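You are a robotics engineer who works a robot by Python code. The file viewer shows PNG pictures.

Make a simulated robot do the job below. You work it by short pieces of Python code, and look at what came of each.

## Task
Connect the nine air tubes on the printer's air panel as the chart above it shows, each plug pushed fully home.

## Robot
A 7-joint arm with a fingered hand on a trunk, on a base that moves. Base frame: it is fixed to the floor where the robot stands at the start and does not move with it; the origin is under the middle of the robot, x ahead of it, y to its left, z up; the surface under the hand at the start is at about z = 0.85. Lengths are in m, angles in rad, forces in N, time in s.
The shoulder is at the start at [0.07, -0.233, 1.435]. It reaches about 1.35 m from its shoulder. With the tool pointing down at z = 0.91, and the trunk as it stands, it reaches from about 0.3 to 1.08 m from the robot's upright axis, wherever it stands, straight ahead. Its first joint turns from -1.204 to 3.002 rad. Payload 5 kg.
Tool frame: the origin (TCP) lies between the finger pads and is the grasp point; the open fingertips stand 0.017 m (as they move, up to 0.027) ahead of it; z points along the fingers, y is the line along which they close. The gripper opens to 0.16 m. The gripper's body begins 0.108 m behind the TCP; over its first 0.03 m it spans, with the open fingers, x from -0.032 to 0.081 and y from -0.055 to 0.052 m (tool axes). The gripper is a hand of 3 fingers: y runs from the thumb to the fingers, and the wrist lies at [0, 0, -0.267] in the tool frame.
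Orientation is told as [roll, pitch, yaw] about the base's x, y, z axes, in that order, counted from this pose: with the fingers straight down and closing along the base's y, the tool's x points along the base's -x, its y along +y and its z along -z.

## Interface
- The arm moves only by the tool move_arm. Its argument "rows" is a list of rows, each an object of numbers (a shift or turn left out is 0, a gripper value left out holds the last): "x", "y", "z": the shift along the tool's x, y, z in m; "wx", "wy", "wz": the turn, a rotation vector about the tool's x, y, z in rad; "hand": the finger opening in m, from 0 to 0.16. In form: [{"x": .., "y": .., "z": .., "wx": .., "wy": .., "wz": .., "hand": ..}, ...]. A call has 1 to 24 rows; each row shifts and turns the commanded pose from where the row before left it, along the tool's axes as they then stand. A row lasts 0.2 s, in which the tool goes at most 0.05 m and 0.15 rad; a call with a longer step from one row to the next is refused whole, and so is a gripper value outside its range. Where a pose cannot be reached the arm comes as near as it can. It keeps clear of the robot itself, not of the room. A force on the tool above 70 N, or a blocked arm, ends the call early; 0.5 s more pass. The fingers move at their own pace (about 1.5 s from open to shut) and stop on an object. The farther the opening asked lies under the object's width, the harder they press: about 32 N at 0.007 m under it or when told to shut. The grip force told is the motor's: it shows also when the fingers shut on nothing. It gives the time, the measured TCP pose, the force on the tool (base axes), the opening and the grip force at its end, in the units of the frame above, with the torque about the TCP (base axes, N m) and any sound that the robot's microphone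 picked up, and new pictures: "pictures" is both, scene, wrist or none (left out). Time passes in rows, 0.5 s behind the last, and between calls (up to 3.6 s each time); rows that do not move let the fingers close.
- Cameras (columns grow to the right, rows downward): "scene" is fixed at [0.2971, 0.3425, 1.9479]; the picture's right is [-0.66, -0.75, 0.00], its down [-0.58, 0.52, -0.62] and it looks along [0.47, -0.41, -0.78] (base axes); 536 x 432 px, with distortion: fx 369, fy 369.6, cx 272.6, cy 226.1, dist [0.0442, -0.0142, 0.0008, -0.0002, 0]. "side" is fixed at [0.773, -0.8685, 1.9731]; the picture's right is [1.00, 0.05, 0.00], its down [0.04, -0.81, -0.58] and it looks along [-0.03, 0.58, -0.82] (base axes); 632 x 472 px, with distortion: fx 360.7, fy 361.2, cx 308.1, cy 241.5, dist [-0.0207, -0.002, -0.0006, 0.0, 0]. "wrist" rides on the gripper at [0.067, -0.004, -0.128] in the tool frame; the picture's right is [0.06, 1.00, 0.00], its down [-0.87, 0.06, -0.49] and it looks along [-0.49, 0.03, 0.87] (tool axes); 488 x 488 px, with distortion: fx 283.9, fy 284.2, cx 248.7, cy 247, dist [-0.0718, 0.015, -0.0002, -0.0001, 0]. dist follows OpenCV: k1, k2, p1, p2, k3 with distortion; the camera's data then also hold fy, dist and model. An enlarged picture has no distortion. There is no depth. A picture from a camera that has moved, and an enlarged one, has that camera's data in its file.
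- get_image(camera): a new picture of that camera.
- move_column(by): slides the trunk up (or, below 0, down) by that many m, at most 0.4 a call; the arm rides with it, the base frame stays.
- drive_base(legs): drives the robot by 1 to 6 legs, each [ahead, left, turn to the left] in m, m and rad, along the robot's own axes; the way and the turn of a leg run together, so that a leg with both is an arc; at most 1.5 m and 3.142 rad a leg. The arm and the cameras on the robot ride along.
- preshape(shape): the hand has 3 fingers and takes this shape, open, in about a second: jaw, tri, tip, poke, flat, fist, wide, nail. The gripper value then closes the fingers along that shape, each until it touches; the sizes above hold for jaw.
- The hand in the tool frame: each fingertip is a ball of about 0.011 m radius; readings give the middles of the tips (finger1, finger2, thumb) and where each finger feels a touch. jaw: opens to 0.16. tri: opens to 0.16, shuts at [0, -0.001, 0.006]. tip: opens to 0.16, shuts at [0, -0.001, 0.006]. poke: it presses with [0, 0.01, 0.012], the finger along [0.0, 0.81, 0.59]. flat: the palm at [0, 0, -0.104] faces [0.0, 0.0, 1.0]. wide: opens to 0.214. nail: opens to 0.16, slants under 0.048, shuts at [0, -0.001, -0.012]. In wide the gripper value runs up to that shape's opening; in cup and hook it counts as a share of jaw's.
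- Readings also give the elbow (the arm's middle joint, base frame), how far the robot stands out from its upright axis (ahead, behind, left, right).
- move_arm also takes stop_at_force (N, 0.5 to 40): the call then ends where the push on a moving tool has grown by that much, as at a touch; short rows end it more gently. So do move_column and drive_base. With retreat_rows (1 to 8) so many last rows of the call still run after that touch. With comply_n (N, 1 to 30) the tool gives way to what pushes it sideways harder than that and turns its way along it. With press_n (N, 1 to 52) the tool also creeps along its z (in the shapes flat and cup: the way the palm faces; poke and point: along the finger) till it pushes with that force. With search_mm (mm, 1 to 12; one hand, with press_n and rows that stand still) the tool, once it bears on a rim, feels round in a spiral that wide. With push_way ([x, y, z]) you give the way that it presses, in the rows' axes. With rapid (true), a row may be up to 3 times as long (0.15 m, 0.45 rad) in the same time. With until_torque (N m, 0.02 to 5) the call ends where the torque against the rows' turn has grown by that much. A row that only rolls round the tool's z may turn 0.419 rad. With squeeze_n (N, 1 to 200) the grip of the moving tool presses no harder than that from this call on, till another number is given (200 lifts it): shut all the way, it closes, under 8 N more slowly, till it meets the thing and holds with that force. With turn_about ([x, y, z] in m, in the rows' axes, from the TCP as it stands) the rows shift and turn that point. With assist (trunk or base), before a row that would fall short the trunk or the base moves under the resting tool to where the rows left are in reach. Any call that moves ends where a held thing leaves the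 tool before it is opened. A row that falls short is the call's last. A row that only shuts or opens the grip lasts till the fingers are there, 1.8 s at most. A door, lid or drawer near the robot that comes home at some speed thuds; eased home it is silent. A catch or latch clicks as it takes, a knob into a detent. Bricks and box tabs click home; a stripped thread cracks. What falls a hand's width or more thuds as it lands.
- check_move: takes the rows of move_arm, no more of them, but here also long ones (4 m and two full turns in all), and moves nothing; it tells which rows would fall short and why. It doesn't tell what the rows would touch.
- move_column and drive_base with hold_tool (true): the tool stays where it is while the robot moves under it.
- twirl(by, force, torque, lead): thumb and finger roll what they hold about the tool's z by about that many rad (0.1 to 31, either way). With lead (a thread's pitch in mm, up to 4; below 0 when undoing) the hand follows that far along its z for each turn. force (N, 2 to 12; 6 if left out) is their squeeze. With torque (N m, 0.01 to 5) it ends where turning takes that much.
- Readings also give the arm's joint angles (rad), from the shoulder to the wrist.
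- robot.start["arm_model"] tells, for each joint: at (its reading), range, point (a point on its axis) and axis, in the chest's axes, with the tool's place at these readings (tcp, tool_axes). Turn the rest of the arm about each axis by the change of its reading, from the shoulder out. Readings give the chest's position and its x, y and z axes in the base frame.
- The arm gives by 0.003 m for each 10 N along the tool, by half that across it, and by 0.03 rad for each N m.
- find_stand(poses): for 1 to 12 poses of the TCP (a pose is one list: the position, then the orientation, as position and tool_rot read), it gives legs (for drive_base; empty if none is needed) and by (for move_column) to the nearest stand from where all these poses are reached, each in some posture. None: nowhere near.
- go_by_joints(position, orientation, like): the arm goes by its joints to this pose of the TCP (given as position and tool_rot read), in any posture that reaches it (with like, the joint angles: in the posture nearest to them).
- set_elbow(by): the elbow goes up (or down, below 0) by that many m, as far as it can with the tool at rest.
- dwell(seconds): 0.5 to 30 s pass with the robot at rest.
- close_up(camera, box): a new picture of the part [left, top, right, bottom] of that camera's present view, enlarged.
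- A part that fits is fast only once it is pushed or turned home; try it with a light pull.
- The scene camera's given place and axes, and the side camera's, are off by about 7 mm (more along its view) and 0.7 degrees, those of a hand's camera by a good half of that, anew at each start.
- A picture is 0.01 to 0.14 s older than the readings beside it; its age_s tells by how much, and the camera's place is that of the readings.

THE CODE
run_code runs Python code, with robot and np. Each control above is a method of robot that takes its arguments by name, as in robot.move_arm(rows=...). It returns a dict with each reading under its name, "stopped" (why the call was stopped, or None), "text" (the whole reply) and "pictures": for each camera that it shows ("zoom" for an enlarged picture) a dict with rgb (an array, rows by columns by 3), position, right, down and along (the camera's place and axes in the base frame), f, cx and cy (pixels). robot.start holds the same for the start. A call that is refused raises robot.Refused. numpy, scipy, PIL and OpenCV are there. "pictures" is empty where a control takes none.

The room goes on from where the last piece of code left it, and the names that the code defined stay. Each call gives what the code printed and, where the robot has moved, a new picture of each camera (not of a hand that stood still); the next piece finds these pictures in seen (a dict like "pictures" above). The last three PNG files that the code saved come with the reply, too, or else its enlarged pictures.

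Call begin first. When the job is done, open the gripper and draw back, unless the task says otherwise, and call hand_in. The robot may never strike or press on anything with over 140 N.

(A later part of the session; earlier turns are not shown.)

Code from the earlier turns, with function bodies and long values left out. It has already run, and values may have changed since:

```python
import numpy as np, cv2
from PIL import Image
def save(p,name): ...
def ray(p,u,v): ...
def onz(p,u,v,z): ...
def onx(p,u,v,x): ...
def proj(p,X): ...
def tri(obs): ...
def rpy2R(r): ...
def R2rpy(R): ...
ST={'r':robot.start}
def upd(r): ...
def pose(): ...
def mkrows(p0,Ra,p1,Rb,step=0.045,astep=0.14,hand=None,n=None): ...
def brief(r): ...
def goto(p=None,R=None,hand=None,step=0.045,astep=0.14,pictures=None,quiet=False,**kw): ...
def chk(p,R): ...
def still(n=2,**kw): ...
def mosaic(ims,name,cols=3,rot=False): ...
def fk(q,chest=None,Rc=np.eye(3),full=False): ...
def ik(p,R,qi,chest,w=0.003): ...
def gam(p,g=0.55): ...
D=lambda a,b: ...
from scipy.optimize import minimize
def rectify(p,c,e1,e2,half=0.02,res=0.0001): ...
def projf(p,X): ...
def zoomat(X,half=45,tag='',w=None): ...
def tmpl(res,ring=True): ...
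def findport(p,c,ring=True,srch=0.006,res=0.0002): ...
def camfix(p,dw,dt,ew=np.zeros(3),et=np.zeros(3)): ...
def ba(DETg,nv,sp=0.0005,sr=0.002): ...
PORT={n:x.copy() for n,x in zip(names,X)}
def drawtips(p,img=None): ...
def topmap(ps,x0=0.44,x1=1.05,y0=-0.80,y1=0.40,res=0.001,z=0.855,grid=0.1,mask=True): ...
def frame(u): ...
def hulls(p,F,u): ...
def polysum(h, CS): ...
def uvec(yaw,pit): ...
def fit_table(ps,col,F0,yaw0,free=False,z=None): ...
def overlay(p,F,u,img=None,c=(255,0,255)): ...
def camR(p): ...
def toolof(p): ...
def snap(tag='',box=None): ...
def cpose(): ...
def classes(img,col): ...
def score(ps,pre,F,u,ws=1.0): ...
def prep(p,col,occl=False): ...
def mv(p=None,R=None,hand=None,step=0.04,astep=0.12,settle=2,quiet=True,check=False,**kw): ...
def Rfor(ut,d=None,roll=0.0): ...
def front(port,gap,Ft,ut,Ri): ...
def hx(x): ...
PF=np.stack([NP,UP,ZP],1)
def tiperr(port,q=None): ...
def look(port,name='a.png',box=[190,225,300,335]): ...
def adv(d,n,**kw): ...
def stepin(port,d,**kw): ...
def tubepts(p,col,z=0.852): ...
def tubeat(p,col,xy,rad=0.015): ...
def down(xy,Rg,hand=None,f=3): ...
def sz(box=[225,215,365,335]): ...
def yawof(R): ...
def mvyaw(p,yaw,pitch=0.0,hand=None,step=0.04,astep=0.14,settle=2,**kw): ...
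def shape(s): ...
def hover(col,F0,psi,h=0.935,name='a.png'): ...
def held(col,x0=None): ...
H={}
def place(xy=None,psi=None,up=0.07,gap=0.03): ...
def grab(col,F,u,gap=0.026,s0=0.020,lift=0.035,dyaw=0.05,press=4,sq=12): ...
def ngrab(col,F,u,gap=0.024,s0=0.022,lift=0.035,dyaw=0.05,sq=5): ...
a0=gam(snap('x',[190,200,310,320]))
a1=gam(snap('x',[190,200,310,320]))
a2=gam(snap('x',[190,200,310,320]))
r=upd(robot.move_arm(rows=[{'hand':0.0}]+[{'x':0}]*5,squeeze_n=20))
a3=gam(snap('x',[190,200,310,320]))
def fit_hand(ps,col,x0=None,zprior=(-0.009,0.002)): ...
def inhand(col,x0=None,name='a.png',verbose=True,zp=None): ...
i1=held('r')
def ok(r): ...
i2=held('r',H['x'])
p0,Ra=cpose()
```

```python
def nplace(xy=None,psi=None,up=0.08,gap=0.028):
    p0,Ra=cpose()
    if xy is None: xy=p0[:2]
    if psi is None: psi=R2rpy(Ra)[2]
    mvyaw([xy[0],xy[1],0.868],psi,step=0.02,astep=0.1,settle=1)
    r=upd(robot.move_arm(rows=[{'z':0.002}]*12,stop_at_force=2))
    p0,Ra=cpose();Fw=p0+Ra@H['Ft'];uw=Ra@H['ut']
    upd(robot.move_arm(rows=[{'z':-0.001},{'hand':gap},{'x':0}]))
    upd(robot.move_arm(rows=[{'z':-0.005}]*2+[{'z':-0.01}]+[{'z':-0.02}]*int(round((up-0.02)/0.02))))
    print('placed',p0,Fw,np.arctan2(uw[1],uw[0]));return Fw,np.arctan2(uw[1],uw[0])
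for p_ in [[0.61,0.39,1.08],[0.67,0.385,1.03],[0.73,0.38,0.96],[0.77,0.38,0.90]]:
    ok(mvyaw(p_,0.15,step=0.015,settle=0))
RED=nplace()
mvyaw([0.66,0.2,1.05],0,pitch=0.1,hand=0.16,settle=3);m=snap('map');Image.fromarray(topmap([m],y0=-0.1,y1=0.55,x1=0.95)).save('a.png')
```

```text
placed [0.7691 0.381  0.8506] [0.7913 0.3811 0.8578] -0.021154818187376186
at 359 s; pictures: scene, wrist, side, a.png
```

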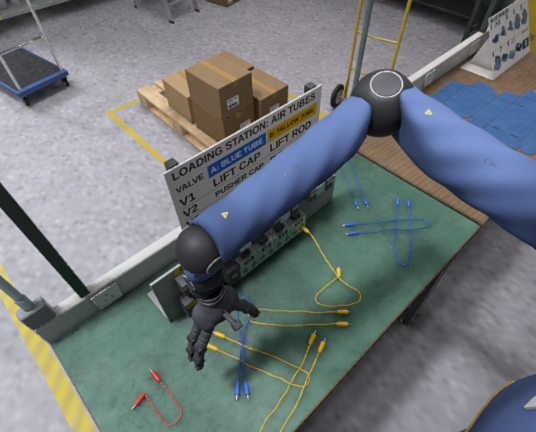

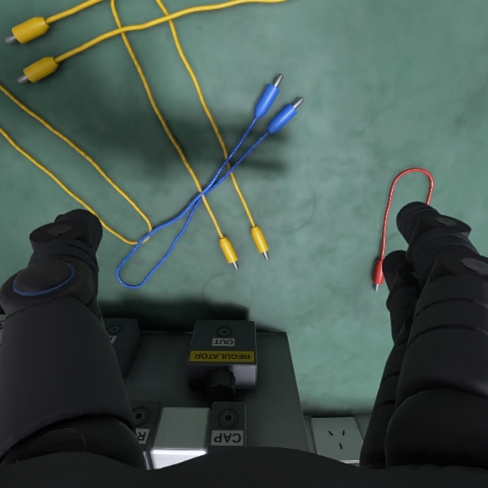

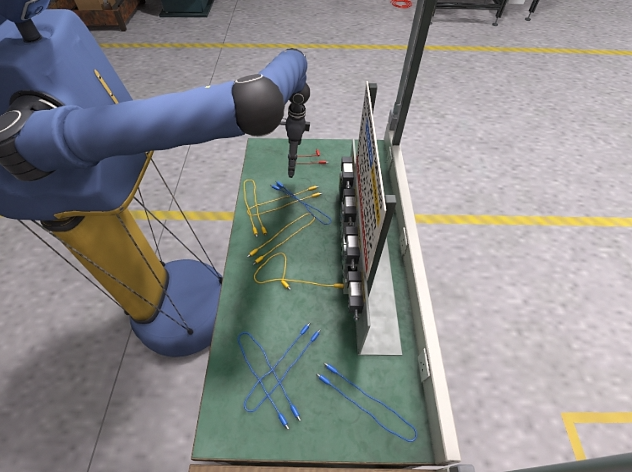

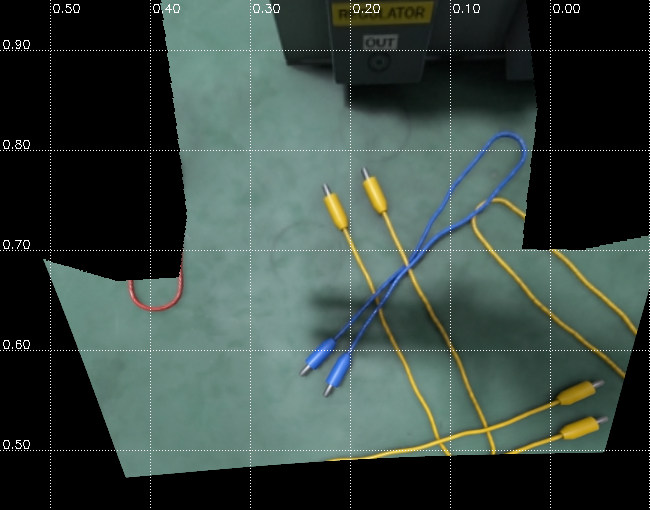

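```python
def tpinch(col,xy,psi,lift=0.016):
    shape('nail')
    mvyaw([xy[0],xy[1],max(0.93,min(cpose()[0][2],1.0))],psi,hand=0.045,settle=0)
    mvyaw([xy[0],xy[1],0.91],psi,hand=0.045,settle=3)
    w=snap('w');c,a=tubeat(w,col,xy);a=psi+(a-psi+np.pi/2)%np.pi-np.pi/2;print('tube at',c,a)
    Rg=rpy2R([0,0,a])
    mv([c[0],c[1],0.885],Rg,hand=0.016,step=0.02,settle=2);mv([c[0],c[1],0.866],Rg,step=0.01,settle=1)
    upd(robot.move_arm(rows=[{'z':0.002}]*12,stop_at_force=3))
    r=upd(robot.move_arm(rows=[{'x':0}]*3,press_n=3));print('down',cpose()[0],r.get('touch'))
    r=upd(robot.move_arm(rows=[{'hand':0.0}]+[{'x':0}]*2,squeeze_n=5,press_n=3))
    r=upd(robot.move_arm(rows=[{'z':-0.004}]*int(round(lift/0.004))+[{'x':0}]*1));brief(r)
mvyaw([0.62,-0.2,1.03],0,pitch=0.1,settle=2);m=snap('map');Image.fromarray(topmap([m],y0=-0.45,y1=0.05,x1=0.9,res=0.0007,grid=0.05)).save('a.png')
tpinch('y',[0.662,-0.215],-1.57)
p0=cpose()[0];mv(p0+[0.015,0.075,0.01],step=0.015,settle=2)
```

```text
tube at [ 0.6522 -0.2147] -1.6778544076516806
down [ 0.656  -0.213   0.8484] [[0.0158, 0.0185, -0.0026], [-0.0155, 0.0185, -0.0017], [0.0004, -0.0191, -0.002]]
t 374.4 p [0.6551, -0.2156, 0.8623] rot [-0.002, -0.001, -1.675] F [-0.3, 0.3, -0.1] gap 0.0 gf 5.0 stop None
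at 376 s; pictures: scene, wrist, side, a.png
```

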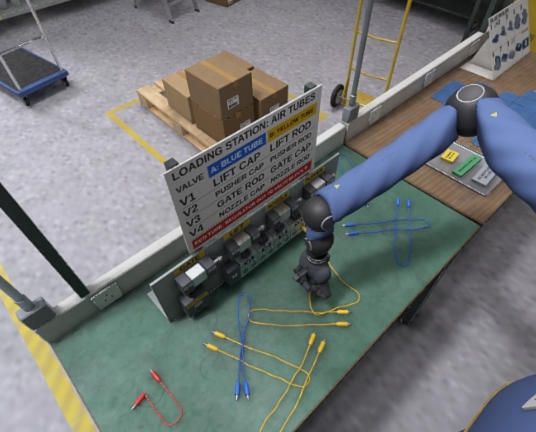

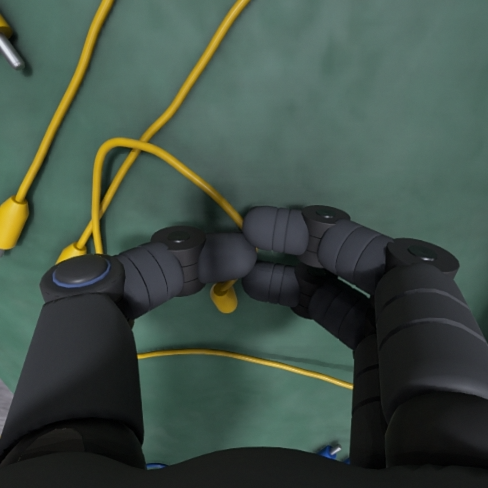

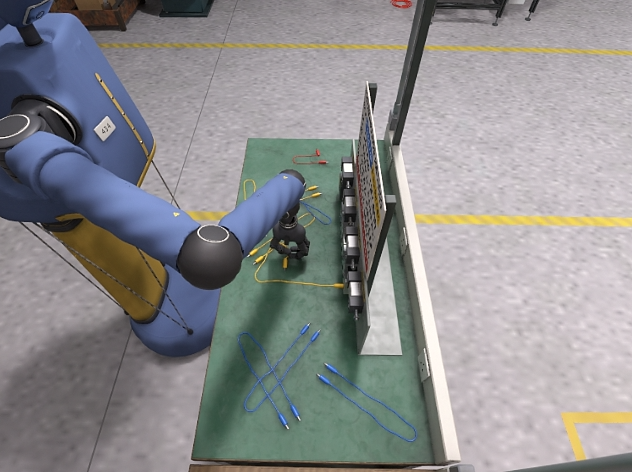

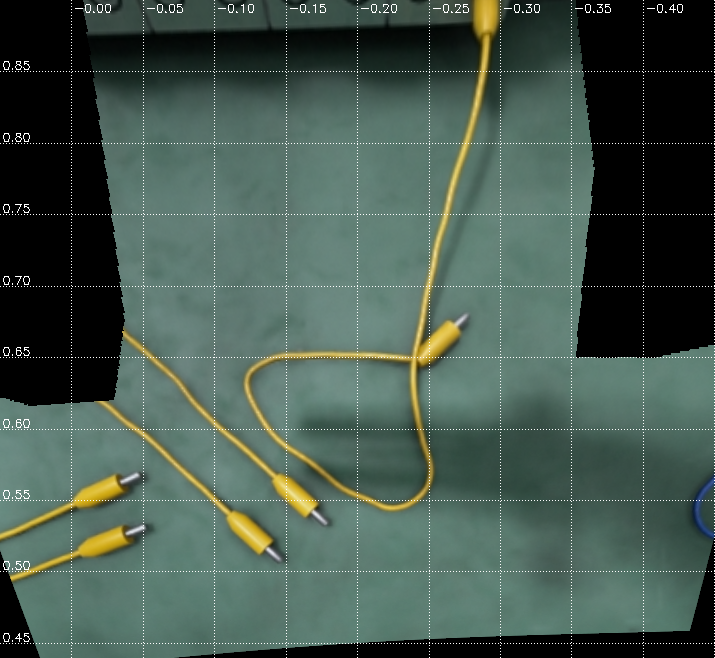

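```python
mvyaw([0.67,-0.18,0.96],-1.5,step=0.02,settle=0)
mvyaw([0.68,-0.36,0.96],-0.9,step=0.02,settle=0)
mvyaw([0.70,-0.35,0.91],-0.3,step=0.015,settle=2)
s0=sz();save(s0,'a.png')
```

```text
at 384 s; pictures: scene, wrist, side, a.png
```

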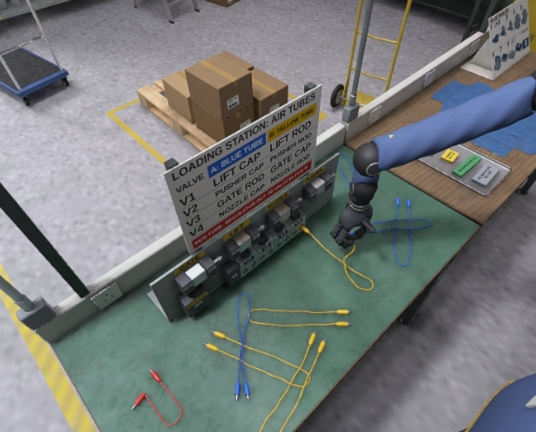

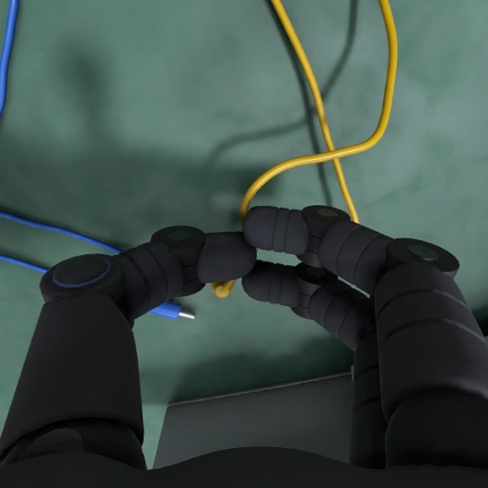

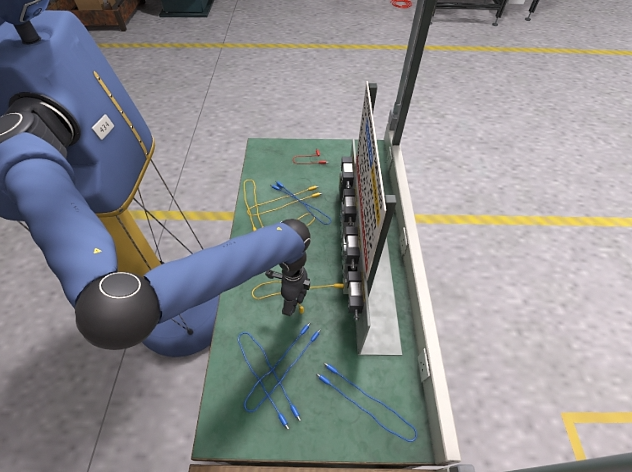

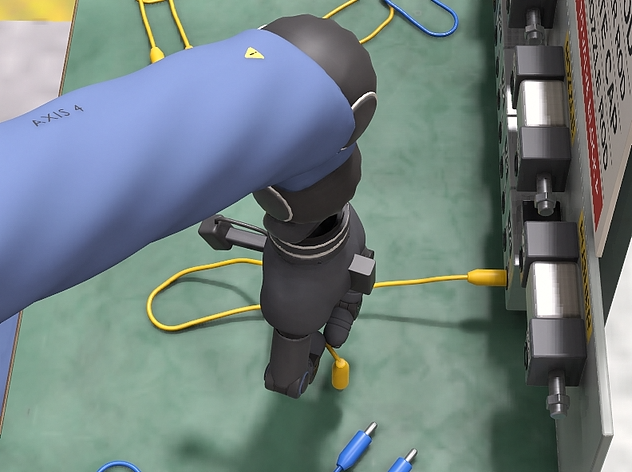

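```python
mvyaw([0.62,-0.40,0.93],-1.0,step=0.02,settle=0)
mvyaw([0.53,-0.46,0.93],-1.8,step=0.02,settle=2);s0=sz([215,230,355,350])
mvyaw([0.60,-0.39,0.915],-1.0,step=0.02,settle=2);s1=sz([215,230,355,350])
mosaic([s0,s1],'a.png',cols=2)
```

```text
at 395 s; pictures: scene, wrist, side, a.png
```

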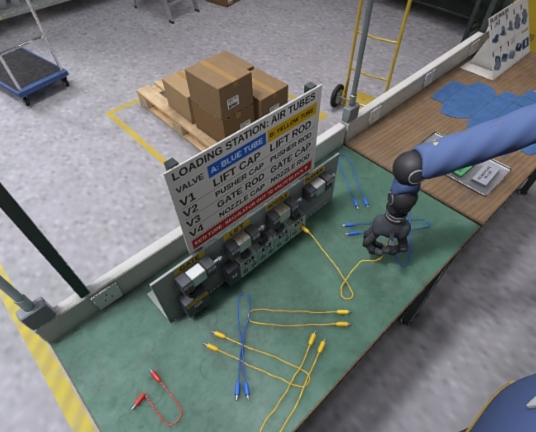

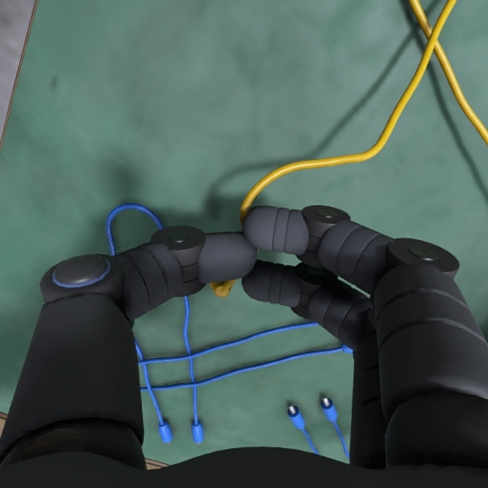

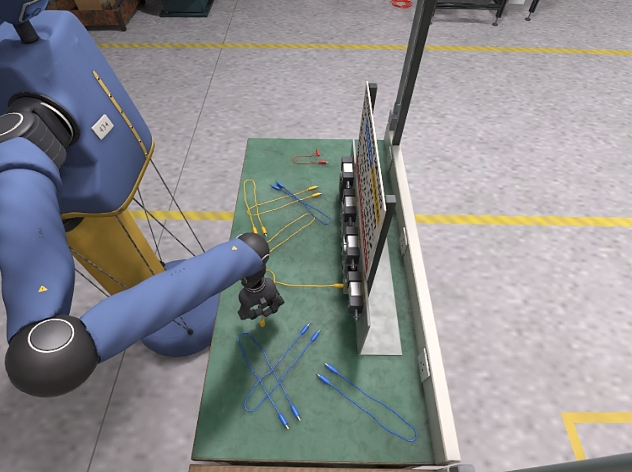

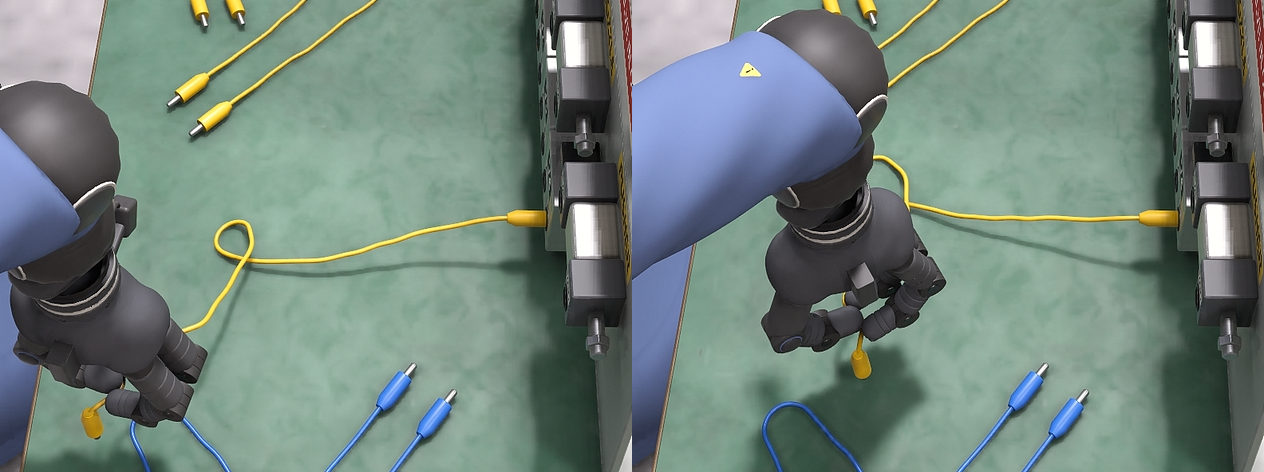

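```python
mvyaw([0.62,-0.375,0.90],-0.9,step=0.015,settle=0)
mvyaw([0.605,-0.345,0.862],-0.9,step=0.01,settle=2)
upd(robot.move_arm(rows=[{'hand':0.025},{'x':0},{'z':-0.01},{'z':-0.02},{'z':-0.03},{'z':-0.03}]))
def survey(ys,name='a.png',x=0.60,z=1.07,**kw):
    ms=[]
    for y in ys:
        mvyaw([x,y,z],0,pitch=0.1,hand=0.16,settle=3 if not ms else 2);ms.append(snap('map'))
    a=dict(y0=min(ys)-0.25,y1=max(ys)+0.25,x1=0.98,x0=0.42);a.update(kw)
    Image.fromarray(topmap(ms,**a)).save(name);return ms
ms=survey([-0.3,-0.55])
```

```text
at 409 s; pictures: scene, wrist, side, a.png
```

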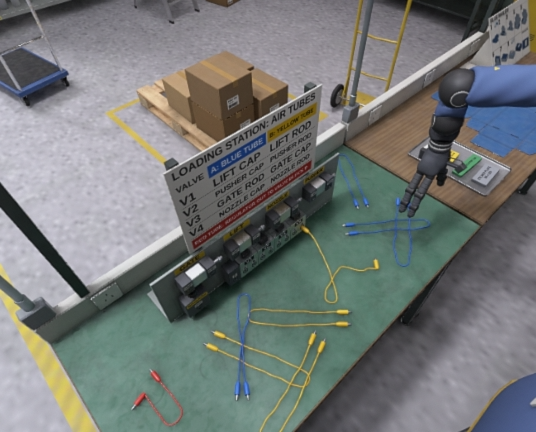

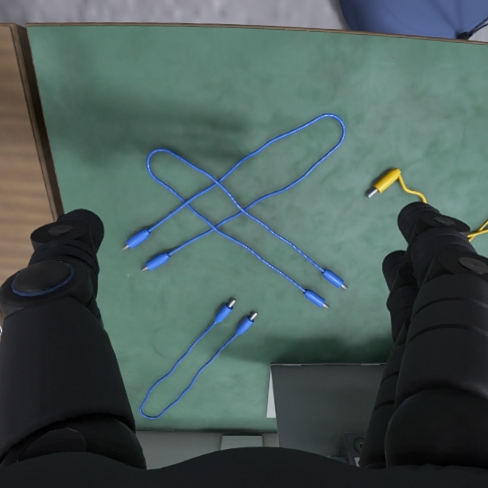

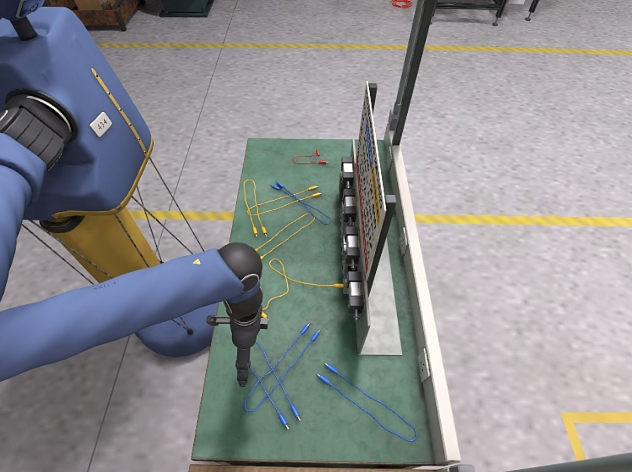

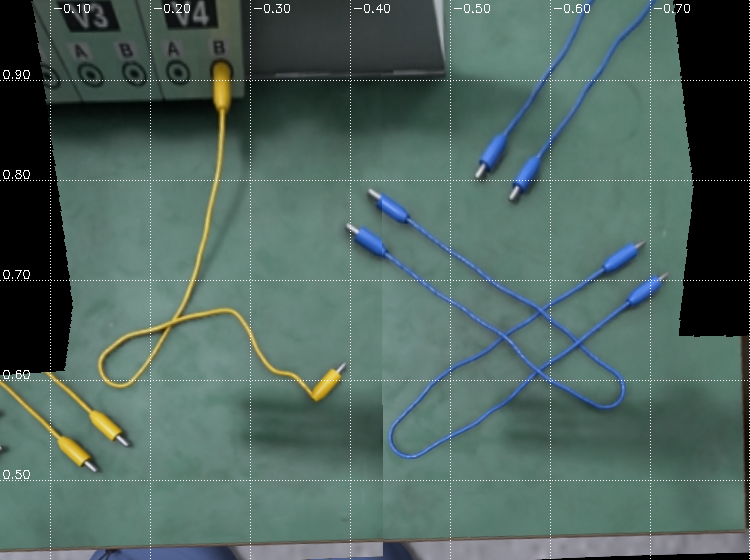

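```python
def ngrab(col,F,u,gap=0.023,s0=0.022,lift=0.035,dyaw=0.0,sq=18,away=None,full=True):
    psi=np.arctan2(u[1],u[0]);Rg=rpy2R([0,0,psi+dyaw]);g=F-s0*u-0.0005*Rg[:,1]
    mv([g[0],g[1],0.885],Rg,hand=gap,step=0.02,settle=2)
    mv([g[0],g[1],0.868],Rg,step=0.01,settle=1)
    upd(robot.move_arm(rows=[{'z':0.002}]*12,stop_at_force=3))
    r=upd(robot.move_arm(rows=[{'x':0}]*4,press_n=3));pz_=cpose()[0]
    tc=r.get('touch') or [None]*3
    print('down',pz_,(pz_-g)[:2],r['force'],tc)
    far=[t[1] for t in tc if t and abs(t[1])>0.03]
    if pz_[2]>0.859: print('NOT DOWN');return gam(snap('x'))
    if far and pz_[2]>0.8515:
        sgn=-np.sign(far[0]);print('edge pinch first')
        r=upd(robot.move_arm(rows=[{'hand':0.0}]+[{'x':0}]*2,squeeze_n=5))
        v=[{'y':float(sgn*0.007)}]*5 if away is None else [dict(zip('xyz',map(float,Rg.T@np.array([away[0],away[1],0])/6)))]*6
        r=ok(upd(robot.move_arm(rows=[{'z':-0.004}]*2+v+[{'x':0}])));print(r.get('touch'))
        upd(robot.move_arm(rows=[{'z':0.002}]*8,stop_at_force=2))
        upd(robot.move_arm(rows=[{'hand':gap},{'x':0}]))
        upd(robot.move_arm(rows=[{'z':0.002}]*6,stop_at_force=3))
        r=upd(robot.move_arm(rows=[{'x':0}]*4,press_n=3));print('down2',cpose()[0],r.get('touch'))
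    r=upd(robot.move_arm(rows=[{'hand':0.0}]+[{'x':0}]*3,squeeze_n=5,press_n=3))
    r=ok(upd(robot.move_arm(rows=[{'z':-0.004}]*3)))
    r=ok(upd(robot.move_arm(rows=[{'hand':0.0}]+[{'x':0}]*3+[{'z':-0.008}]*int(round((lift-0.012)/0.008))+[{'x':0}]*2,squeeze_n=sq)))
    print('gf',r['grip_force'],'tips',r['fingertips'],'touch',r.get('touch'),r['stopped'])
    return held(col)
F,u,s,i1=hover('b',[0.748,-0.405],0.9,h=0.92)
if s>250:
    i2=ngrab('b',F,u);mosaic([i1,i2],'a.png',cols=2)
```

```text
plug [ 0.7452 -0.4072  0.8565] psi 0.969 score 379
down [ 0.7339 -0.4245  0.8575] [0.0008 0.0011] [-0.5, 1.1, 2.3] [None, None, [0.0003, -0.0374, -0.0052]]
edge pinch first
Traceback (most recent call last):
  File "code52", line 28, in <module>
    i2=ngrab('b',F,u);mosaic([i1,i2],'a.png',cols=2)
  File "code52", line 16, in ngrab
    r=ok(upd(robot.move_arm(rows=[{'z':-0.004}]*2+v+[{'x':0}])));print(r.get('touch'))
  File "code45", line 24, in ok
    if r['stopped'] or 'out of reach' in r['text']: raise RuntimeError(str(r['stopped'])+' '+r['text'])
                                                    ^^^^^^^^^^^^^^^^^^^^^^^^^^^^^^^^^^^^^^^^^^^^^^^^^^^
RuntimeError: stopped in row 3: the held thing left the tool; the commanded pose is now the measured one clock: 422.1
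position: [0.7355, -0.4255, 0.8626]
tool_rot: [-0.001, 0.003, 0.967]
force: [0.2, -0.3, -0.8]
wrist_torque: [0.0, 0.03, 0.01]
finger_gap: 0.0001
grip_force: 4.9
shape: nail
fingertips: [[0.0151, 0.0069, -0.013], [-0.0149, 0.0072, -0.0139], [0.0008, -0.0105, -0.0151]]
joint angles: [1.651, 0.897, -2.157, 1.696, -1.047, -0.023, -0.187]
elbow: [0.4451, -0.6524, 1.441]
joints allow a turn about the tool's z of: [3.316, -2.793]
trunk travel left (down, up): [-0.824, 0.116]
robot x, y, heading: [-0.0044, -0.0013, 0.002]
stands out: [0.809, 0.28, 0.28, 0.759]
chest position: [0.0057, -0.0068, 1.4337]
chest axes: [[1.0, 0.0, -0.0045], [0.0, 1.0, 0.0051], [0.0045, -0.0051, 1.0]]
stopped in row 3: the held thing left the tool; the commanded pose is now the measured one
at 422 s; pictures: scene, wrist, side, a.png
```

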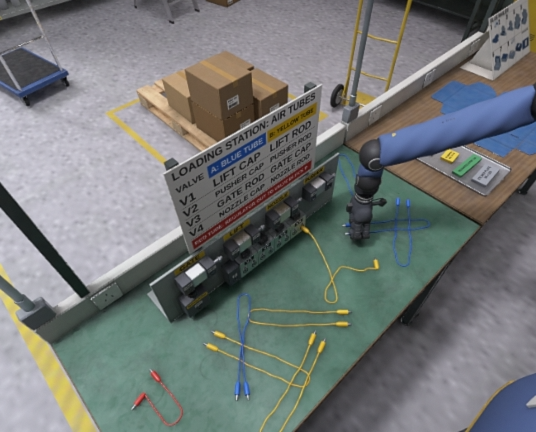

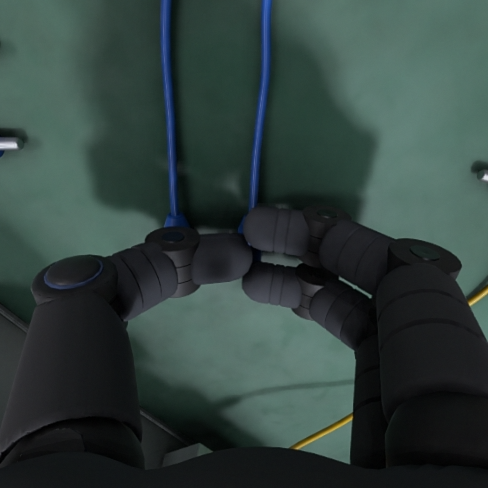

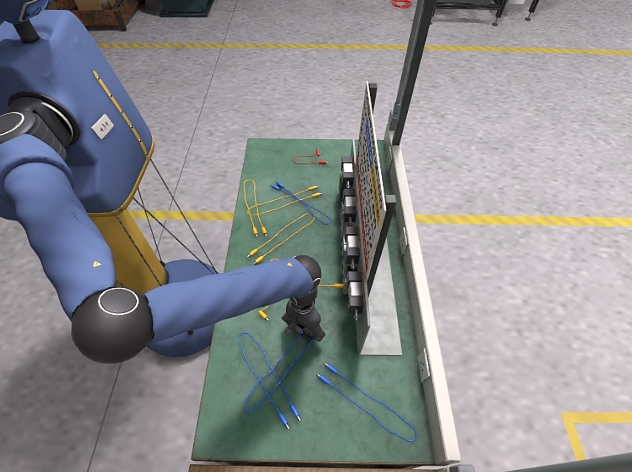

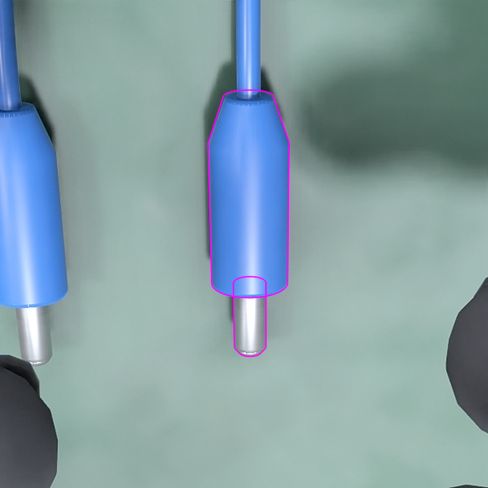

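```python
def ngrab(col,F,u,gap=0.023,s0=0.022,lift=0.035,dyaw=0.0,sq=18,depth=0,sweep=0.04):
    psi=np.arctan2(u[1],u[0]);Rg=rpy2R([0,0,psi+dyaw]);g=F-s0*u-0.0005*Rg[:,1]
    mv([g[0],g[1],0.885],Rg,hand=gap,step=0.02,settle=2)
    mv([g[0],g[1],0.868],Rg,step=0.01,settle=1)
    upd(robot.move_arm(rows=[{'z':0.002}]*12,stop_at_force=3))
    r=upd(robot.move_arm(rows=[{'x':0}]*4,press_n=3));pz_=cpose()[0]
    tc=r.get('touch') or [None]*3
    print('down',pz_,(pz_-g)[:2],r['force'],tc)
    far=[t[1] for t in tc if t and abs(t[1])>0.03]
    if far and 0.8515<pz_[2]<0.86 and depth<2:
        sgn=-np.sign(far[0]);print('sweep first')
        n=8;ok(upd(robot.move_arm(rows=[{'z':-0.0018}]+[{'y':float(sgn*sweep/n)}]*n+[{'x':0}]+[{'y':float(-sgn*0.003)}]+[{'z':-0.01}]*2)))
        F2,u2,s,img=hover(col,F+Rg[:,1]*sgn*(sweep-0.005),psi,h=0.91,name=None)
        if s<250: raise RuntimeError('lost plug')
        return ngrab(col,F2,u2,gap,s0,lift,dyaw,sq,depth+1,sweep*0.6)
    if pz_[2]>0.8535: raise RuntimeError('not down')
    r=upd(robot.move_arm(rows=[{'hand':0.0}]+[{'x':0}]*3,squeeze_n=5,press_n=3))
    r=ok(upd(robot.move_arm(rows=[{'z':-0.004}]*3)))
    r=ok(upd(robot.move_arm(rows=[{'hand':0.0}]+[{'x':0}]*3+[{'z':-0.008}]*int(round((lift-0.012)/0.008))+[{'x':0}]*2,squeeze_n=sq)))
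    print('gf',r['grip_force'],'tips',r['fingertips'],'touch',r.get('touch'),r['stopped'])
    return held(col)
upd(robot.move_arm(rows=[{'z':-0.01}]*3))
F,u,s,i1=hover('b',F,0.97,h=0.92)
if s>250:
    i2=ngrab('b',F,u);mosaic([i1,i2],'a.png',cols=2)
```

```text
plug [ 0.7459 -0.4071  0.8565] psi 0.964 score 377
down [ 0.7351 -0.427   0.8589] [ 0.0014 -0.0016] [-0.3, 0.2, 2.4] [None, None, [0.0007, -0.0358, -0.0052]]
sweep first
plug [ 0.728  -0.3951  0.8565] psi 1.022 score 417
down [ 0.7149 -0.415   0.8482] [-0.0021 -0.0009] [-0.3, 0.0, 2.4] [[0.0134, 0.0182, -0.0015], None, [0.0002, -0.0241, -0.0024]]
gf 12.7 tips [[0.0149, 0.0085, -0.0111], [-0.0154, 0.0124, -0.0124], [0.0003, -0.015, -0.0136]] touch [[0.0085, 0.0034, -0.0092], [-0.0144, 0.0052, -0.0102], [-0.0006, -0.0057, -0.0103]] None
inhand F [-0.0255 -0.0026 -0.0064] yaw 0.111 pitch 0.005 tip [-0.0395 -0.0041 -0.0063] score 416
at 446 s; pictures: scene, wrist, side, a.png
```

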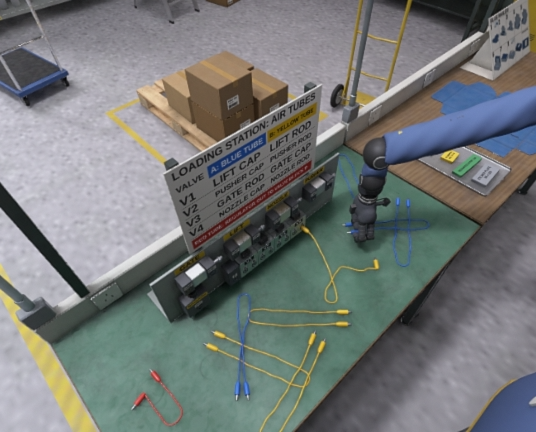

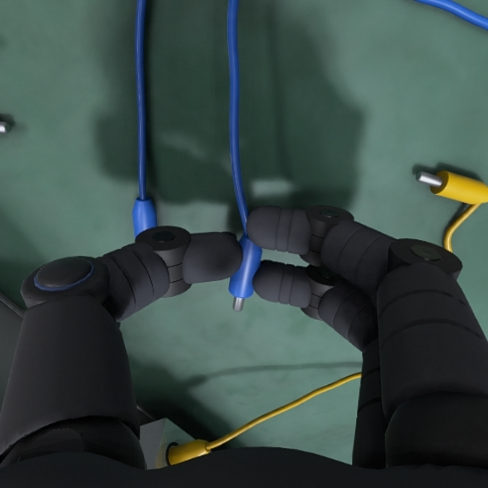

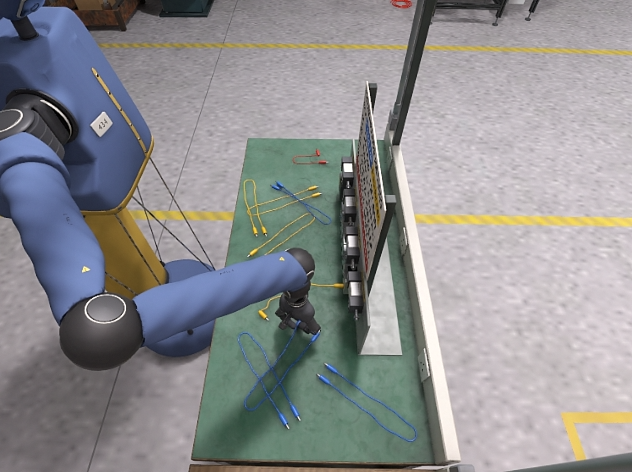

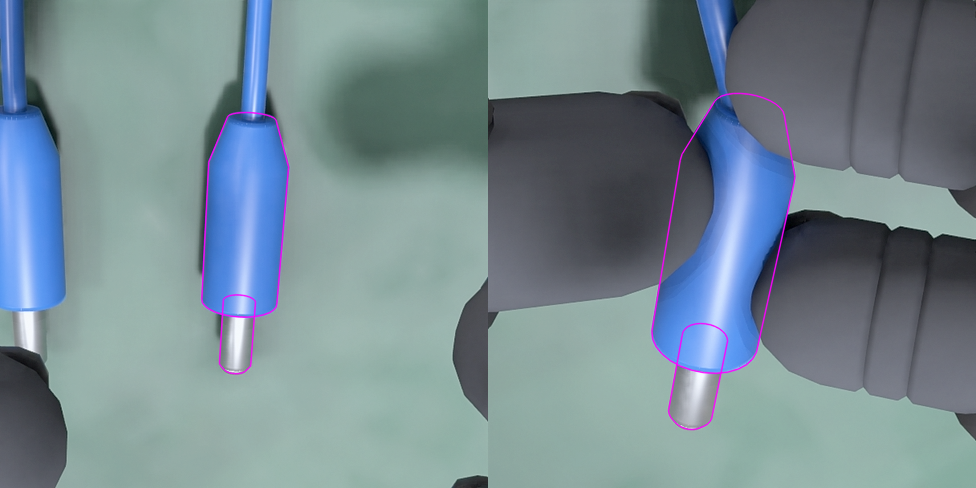

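```python
ok(mvyaw([0.62,-0.42,0.91],1.4,step=0.02,settle=0))
ok(mvyaw([0.515,-0.385,0.90],1.8,step=0.02,settle=0))
PK={}
PK['V4A']=nplace()
mvyaw([0.66,-0.45,1.0],0.9,hand=0.16,settle=3);m=snap('map');Image.fromarray(topmap([m],y0=-0.75,y1=-0.2,x1=0.95)).save('a.png')
```

```text
placed [ 0.5164 -0.3849  0.8505] [ 0.5132 -0.3594  0.8568] 1.684093265473609
at 459 s; pictures: scene, wrist, side, a.png
```

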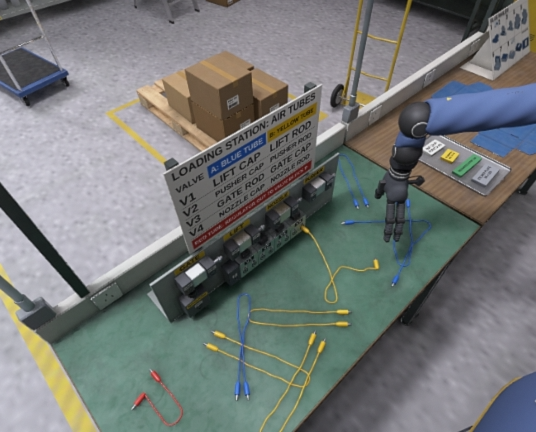

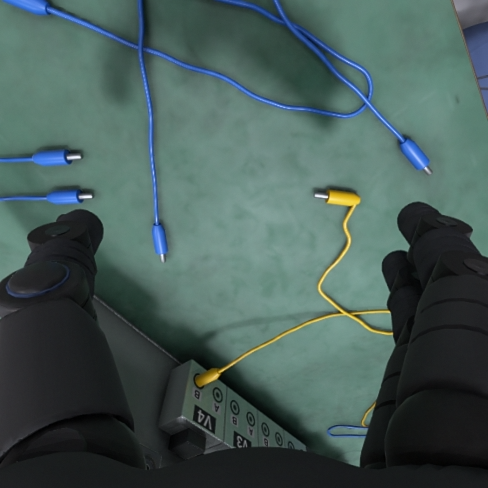

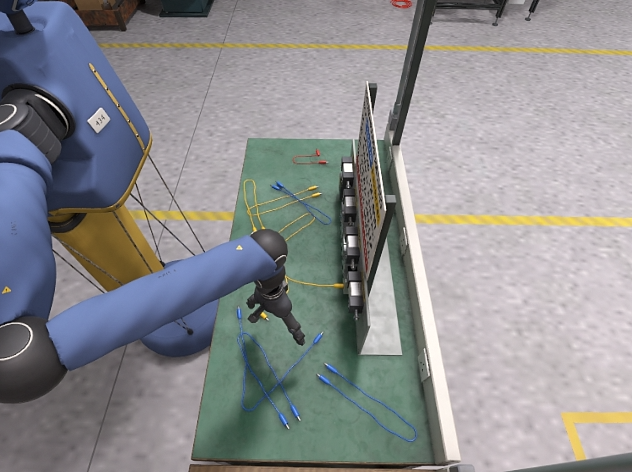

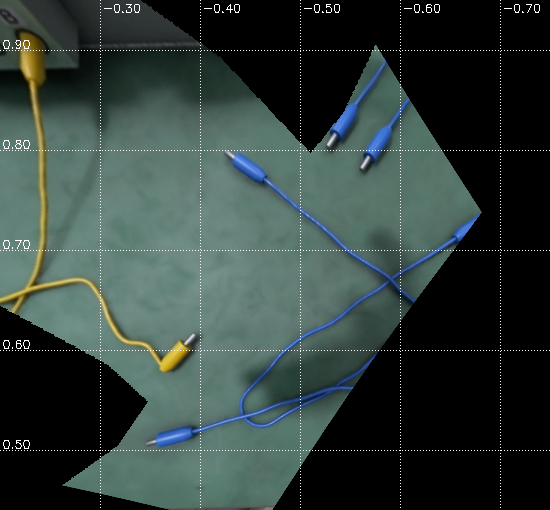

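```python
def inhand(col,x0=None,name='a.png',verbose=True,zp=None):
    p=snap('inhand',[190,210,305,325])
    Ft,ut,best,res=fit_hand([p],col,x0,zp or ((-0.009,0.0003) if ST['r']['shape']=='nail' else (0.012,0.001)))
    if verbose: print('inhand F',Ft,'yaw %.3f pitch %.3f'%(best.x[3]/50,best.x[4]/50),'tip',Ft+0.014*ut,'score %.0f'%-best.fun)
    img=overlay(p,p['tcp']+p['R']@Ft,p['R']@ut)
    if name: Image.fromarray(img).save(name)
    return Ft,ut,best.x,p,img,res
F,u,s,i1=hover('b',[0.79,-0.436],0.98,h=0.92)
if s>250:
    i2=ngrab('b',F,u,s0=0.023,dyaw=-0.03)
    Ri=Rfor(H['ut'],roll=-0.4);print(R2rpy(Ri),Ri[:,2])
    tgt=front('V4A',0.07,H['Ft'],H['ut'],Ri)+[0,0,0.03]
    ok(mvyaw([0.76,-0.36,0.93],0.5,step=0.02,settle=0))
    ok(mv(tgt,Ri,step=0.02,astep=0.08,check=True));print(ST['r']['joint angles'],ST['r']['elbow'])
    i3=held('b',H['x'])
    mosaic([i1,i2,i3],'a.png',cols=3)
```

```text
plug [ 0.788  -0.4346  0.8565] psi 0.965 score 371
down [ 0.7762 -0.455   0.8489] [ 0.0008 -0.0012] [-1.0, 1.1, 3.0] [[0.0172, 0.0184, -0.0025], [-0.0127, 0.0189, -0.0016], None]
gf 12.3 tips [[0.0153, 0.0121, -0.0121], [-0.0151, 0.0117, -0.0119], [0.0, -0.0146, -0.0139]] touch [[0.0097, 0.0058, -0.0107], [-0.0142, 0.0042, -0.0101], [-0.0018, -0.007, -0.0106]] None
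inhand F [-0.0223 -0.0032 -0.0084] yaw 0.170 pitch 0.026 tip [-0.0361 -0.0056 -0.0081] score 504
[-0.3988  0.0417  0.1922] [ 0.0365 -0.3885 -0.9207]
[1.731, 0.394, -2.22, 1.724, -1.351, -0.093, 1.105] [0.5939, -0.4181, 1.4923]
inhand F [-0.0221 -0.0036 -0.0086] yaw 0.181 pitch 0.015 tip [-0.0358 -0.0061 -0.0084] score 522
at 477 s; pictures: scene, wrist, side, a.png
```

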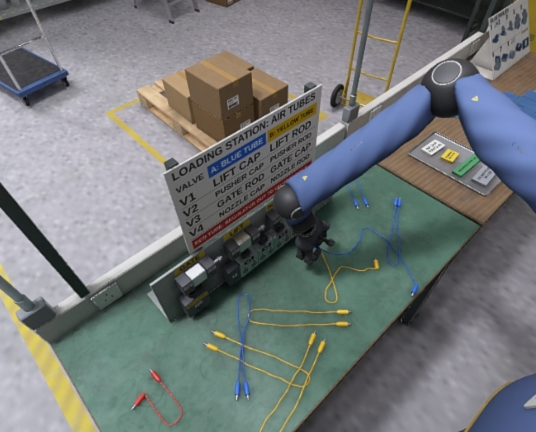

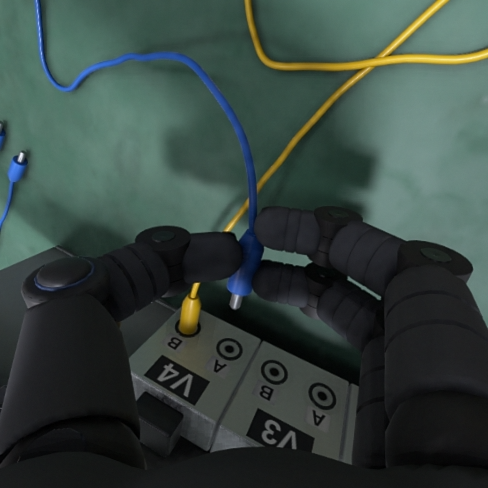

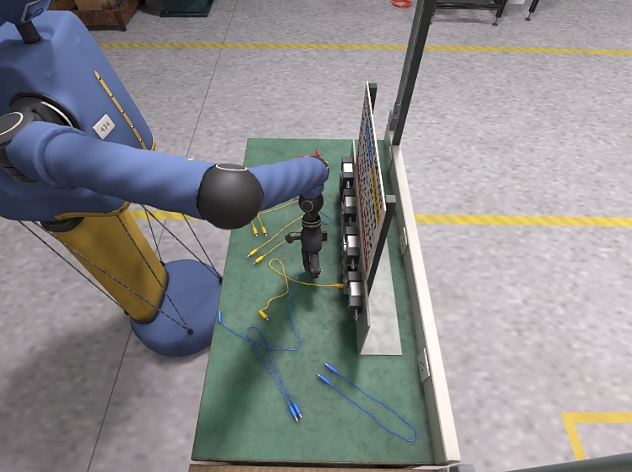

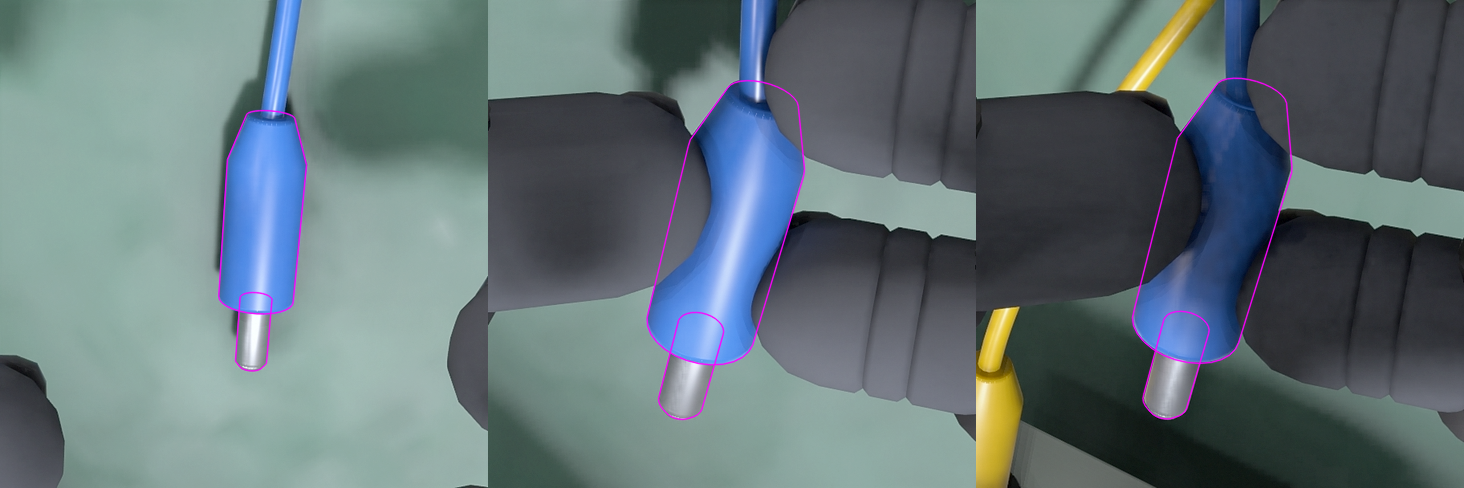

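```python
s0=sz([200,290,340,430]);s1=robot.close_up(camera='scene',box=[330,185,440,305])['pictures']['zoom'];mosaic([s0,s1],'a.png',cols=2)
```

```text
at 477 s; pictures: a.png
```

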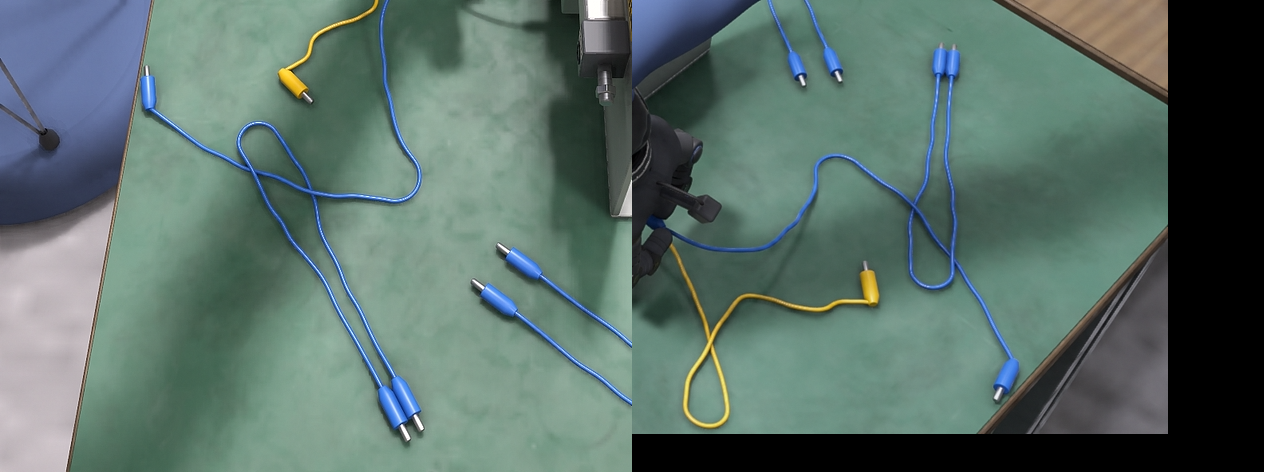

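```python
def seeport(port,q):
    """offset (world) to add to the read pose so that the port is seen where it is in the picture"""
    best=None
    for ring in ([True,False] if port[0]=='V' else [False]):
        f=findport(q,PORT[port],ring,srch=0.004)
        if f and (best is None or f[1]>best[1]): best=f
    if best is None or best[1]<0.7: return None,(best[1] if best else 0)
    o,d=ray(q,*best[0]);v=PORT[port]-o
    return v-d*(v@d),best[1]
def look(port,name=None,box=[180,240,300,360]):
    q=snap('look',box);img=overlay(q,q['tcp']+q['R']@H['Ft'],q['R']@H['ut'])
    return q,img
def relmove(dv,R=None,Rb=None,n=1,settle=3,**kw):
    R=cpose()[1] if R is None else R
    rows=mkrows(np.zeros(3),R,np.array(dv),R if Rb is None else Rb,n=n)+[{'x':0}]*settle
    return upd(robot.move_arm(rows=rows,**kw))
def align(port,roll,gaps=(0.014,0.007,0.006,0.006),tol=0.35):
    Ft,ut=H['Ft'],H['ut'];Ri=Rfor(ut,roll=roll)
    ok(mv(front(port,0.035,Ft,ut,Ri)+[0,0,0.012],Ri,step=0.015,astep=0.06,settle=0))
    ok(mv(front(port,0.016,Ft,ut,Ri),Ri,step=0.006,settle=3,stop_at_force=5))
    for k,gap in enumerate(list(gaps)+[None]):
        q,img=look(port);off,sc=seeport(port,q)
        o=np.zeros(3) if off is None else off
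        e=PF.T@(q['tcp']+o+q['R']@(Ft+0.014*ut)-PORT[port])
        print('tip',(e*1000).round(2),'off',None if off is None else (off*1000).round(1),'sc %.2f'%sc,'dir',(PF.T@q['R']@ut).round(3),ST['r'].get('mean force'))
        if gap is None or (k>=2 and np.hypot(e[1],e[2])*1000<tol): break
        ok(relmove(PF@(np.array([-gap,0,0])-e),q['R'],Ri,n=2,stop_at_force=5))
    H['e']=e;return img
i1=align('V4A',-0.4)
s0=sz([200,290,340,430]);mosaic([i1,s0],'a.png',cols=2)
```

```text
tip [-18.69   0.45   0.16] off [-0.1 -0.4 -0.1] sc 0.92 dir [ 1.    -0.001  0.   ] [0.06, -0.35, 0.01]
tip [-14.21   0.62  -0.07] off [-0.7 -0.2 -0.6] sc 0.92 dir [ 1.    -0.002  0.001] [-0.08, -0.16, 0.06]
tip [-7.61 -0.37  1.02] off [-0.4  0.9 -0.6] sc 0.74 dir [ 1.    -0.001  0.   ] [0.07, -0.11, -0.33]
tip [-4.94  0.17 -0.12] off [-0.3 -0.2 -0.2] sc 0.72 dir [ 1.     0.009 -0.001] [-0.08, -0.31, -0.25]
at 483 s; pictures: scene, wrist, side, a.png
```

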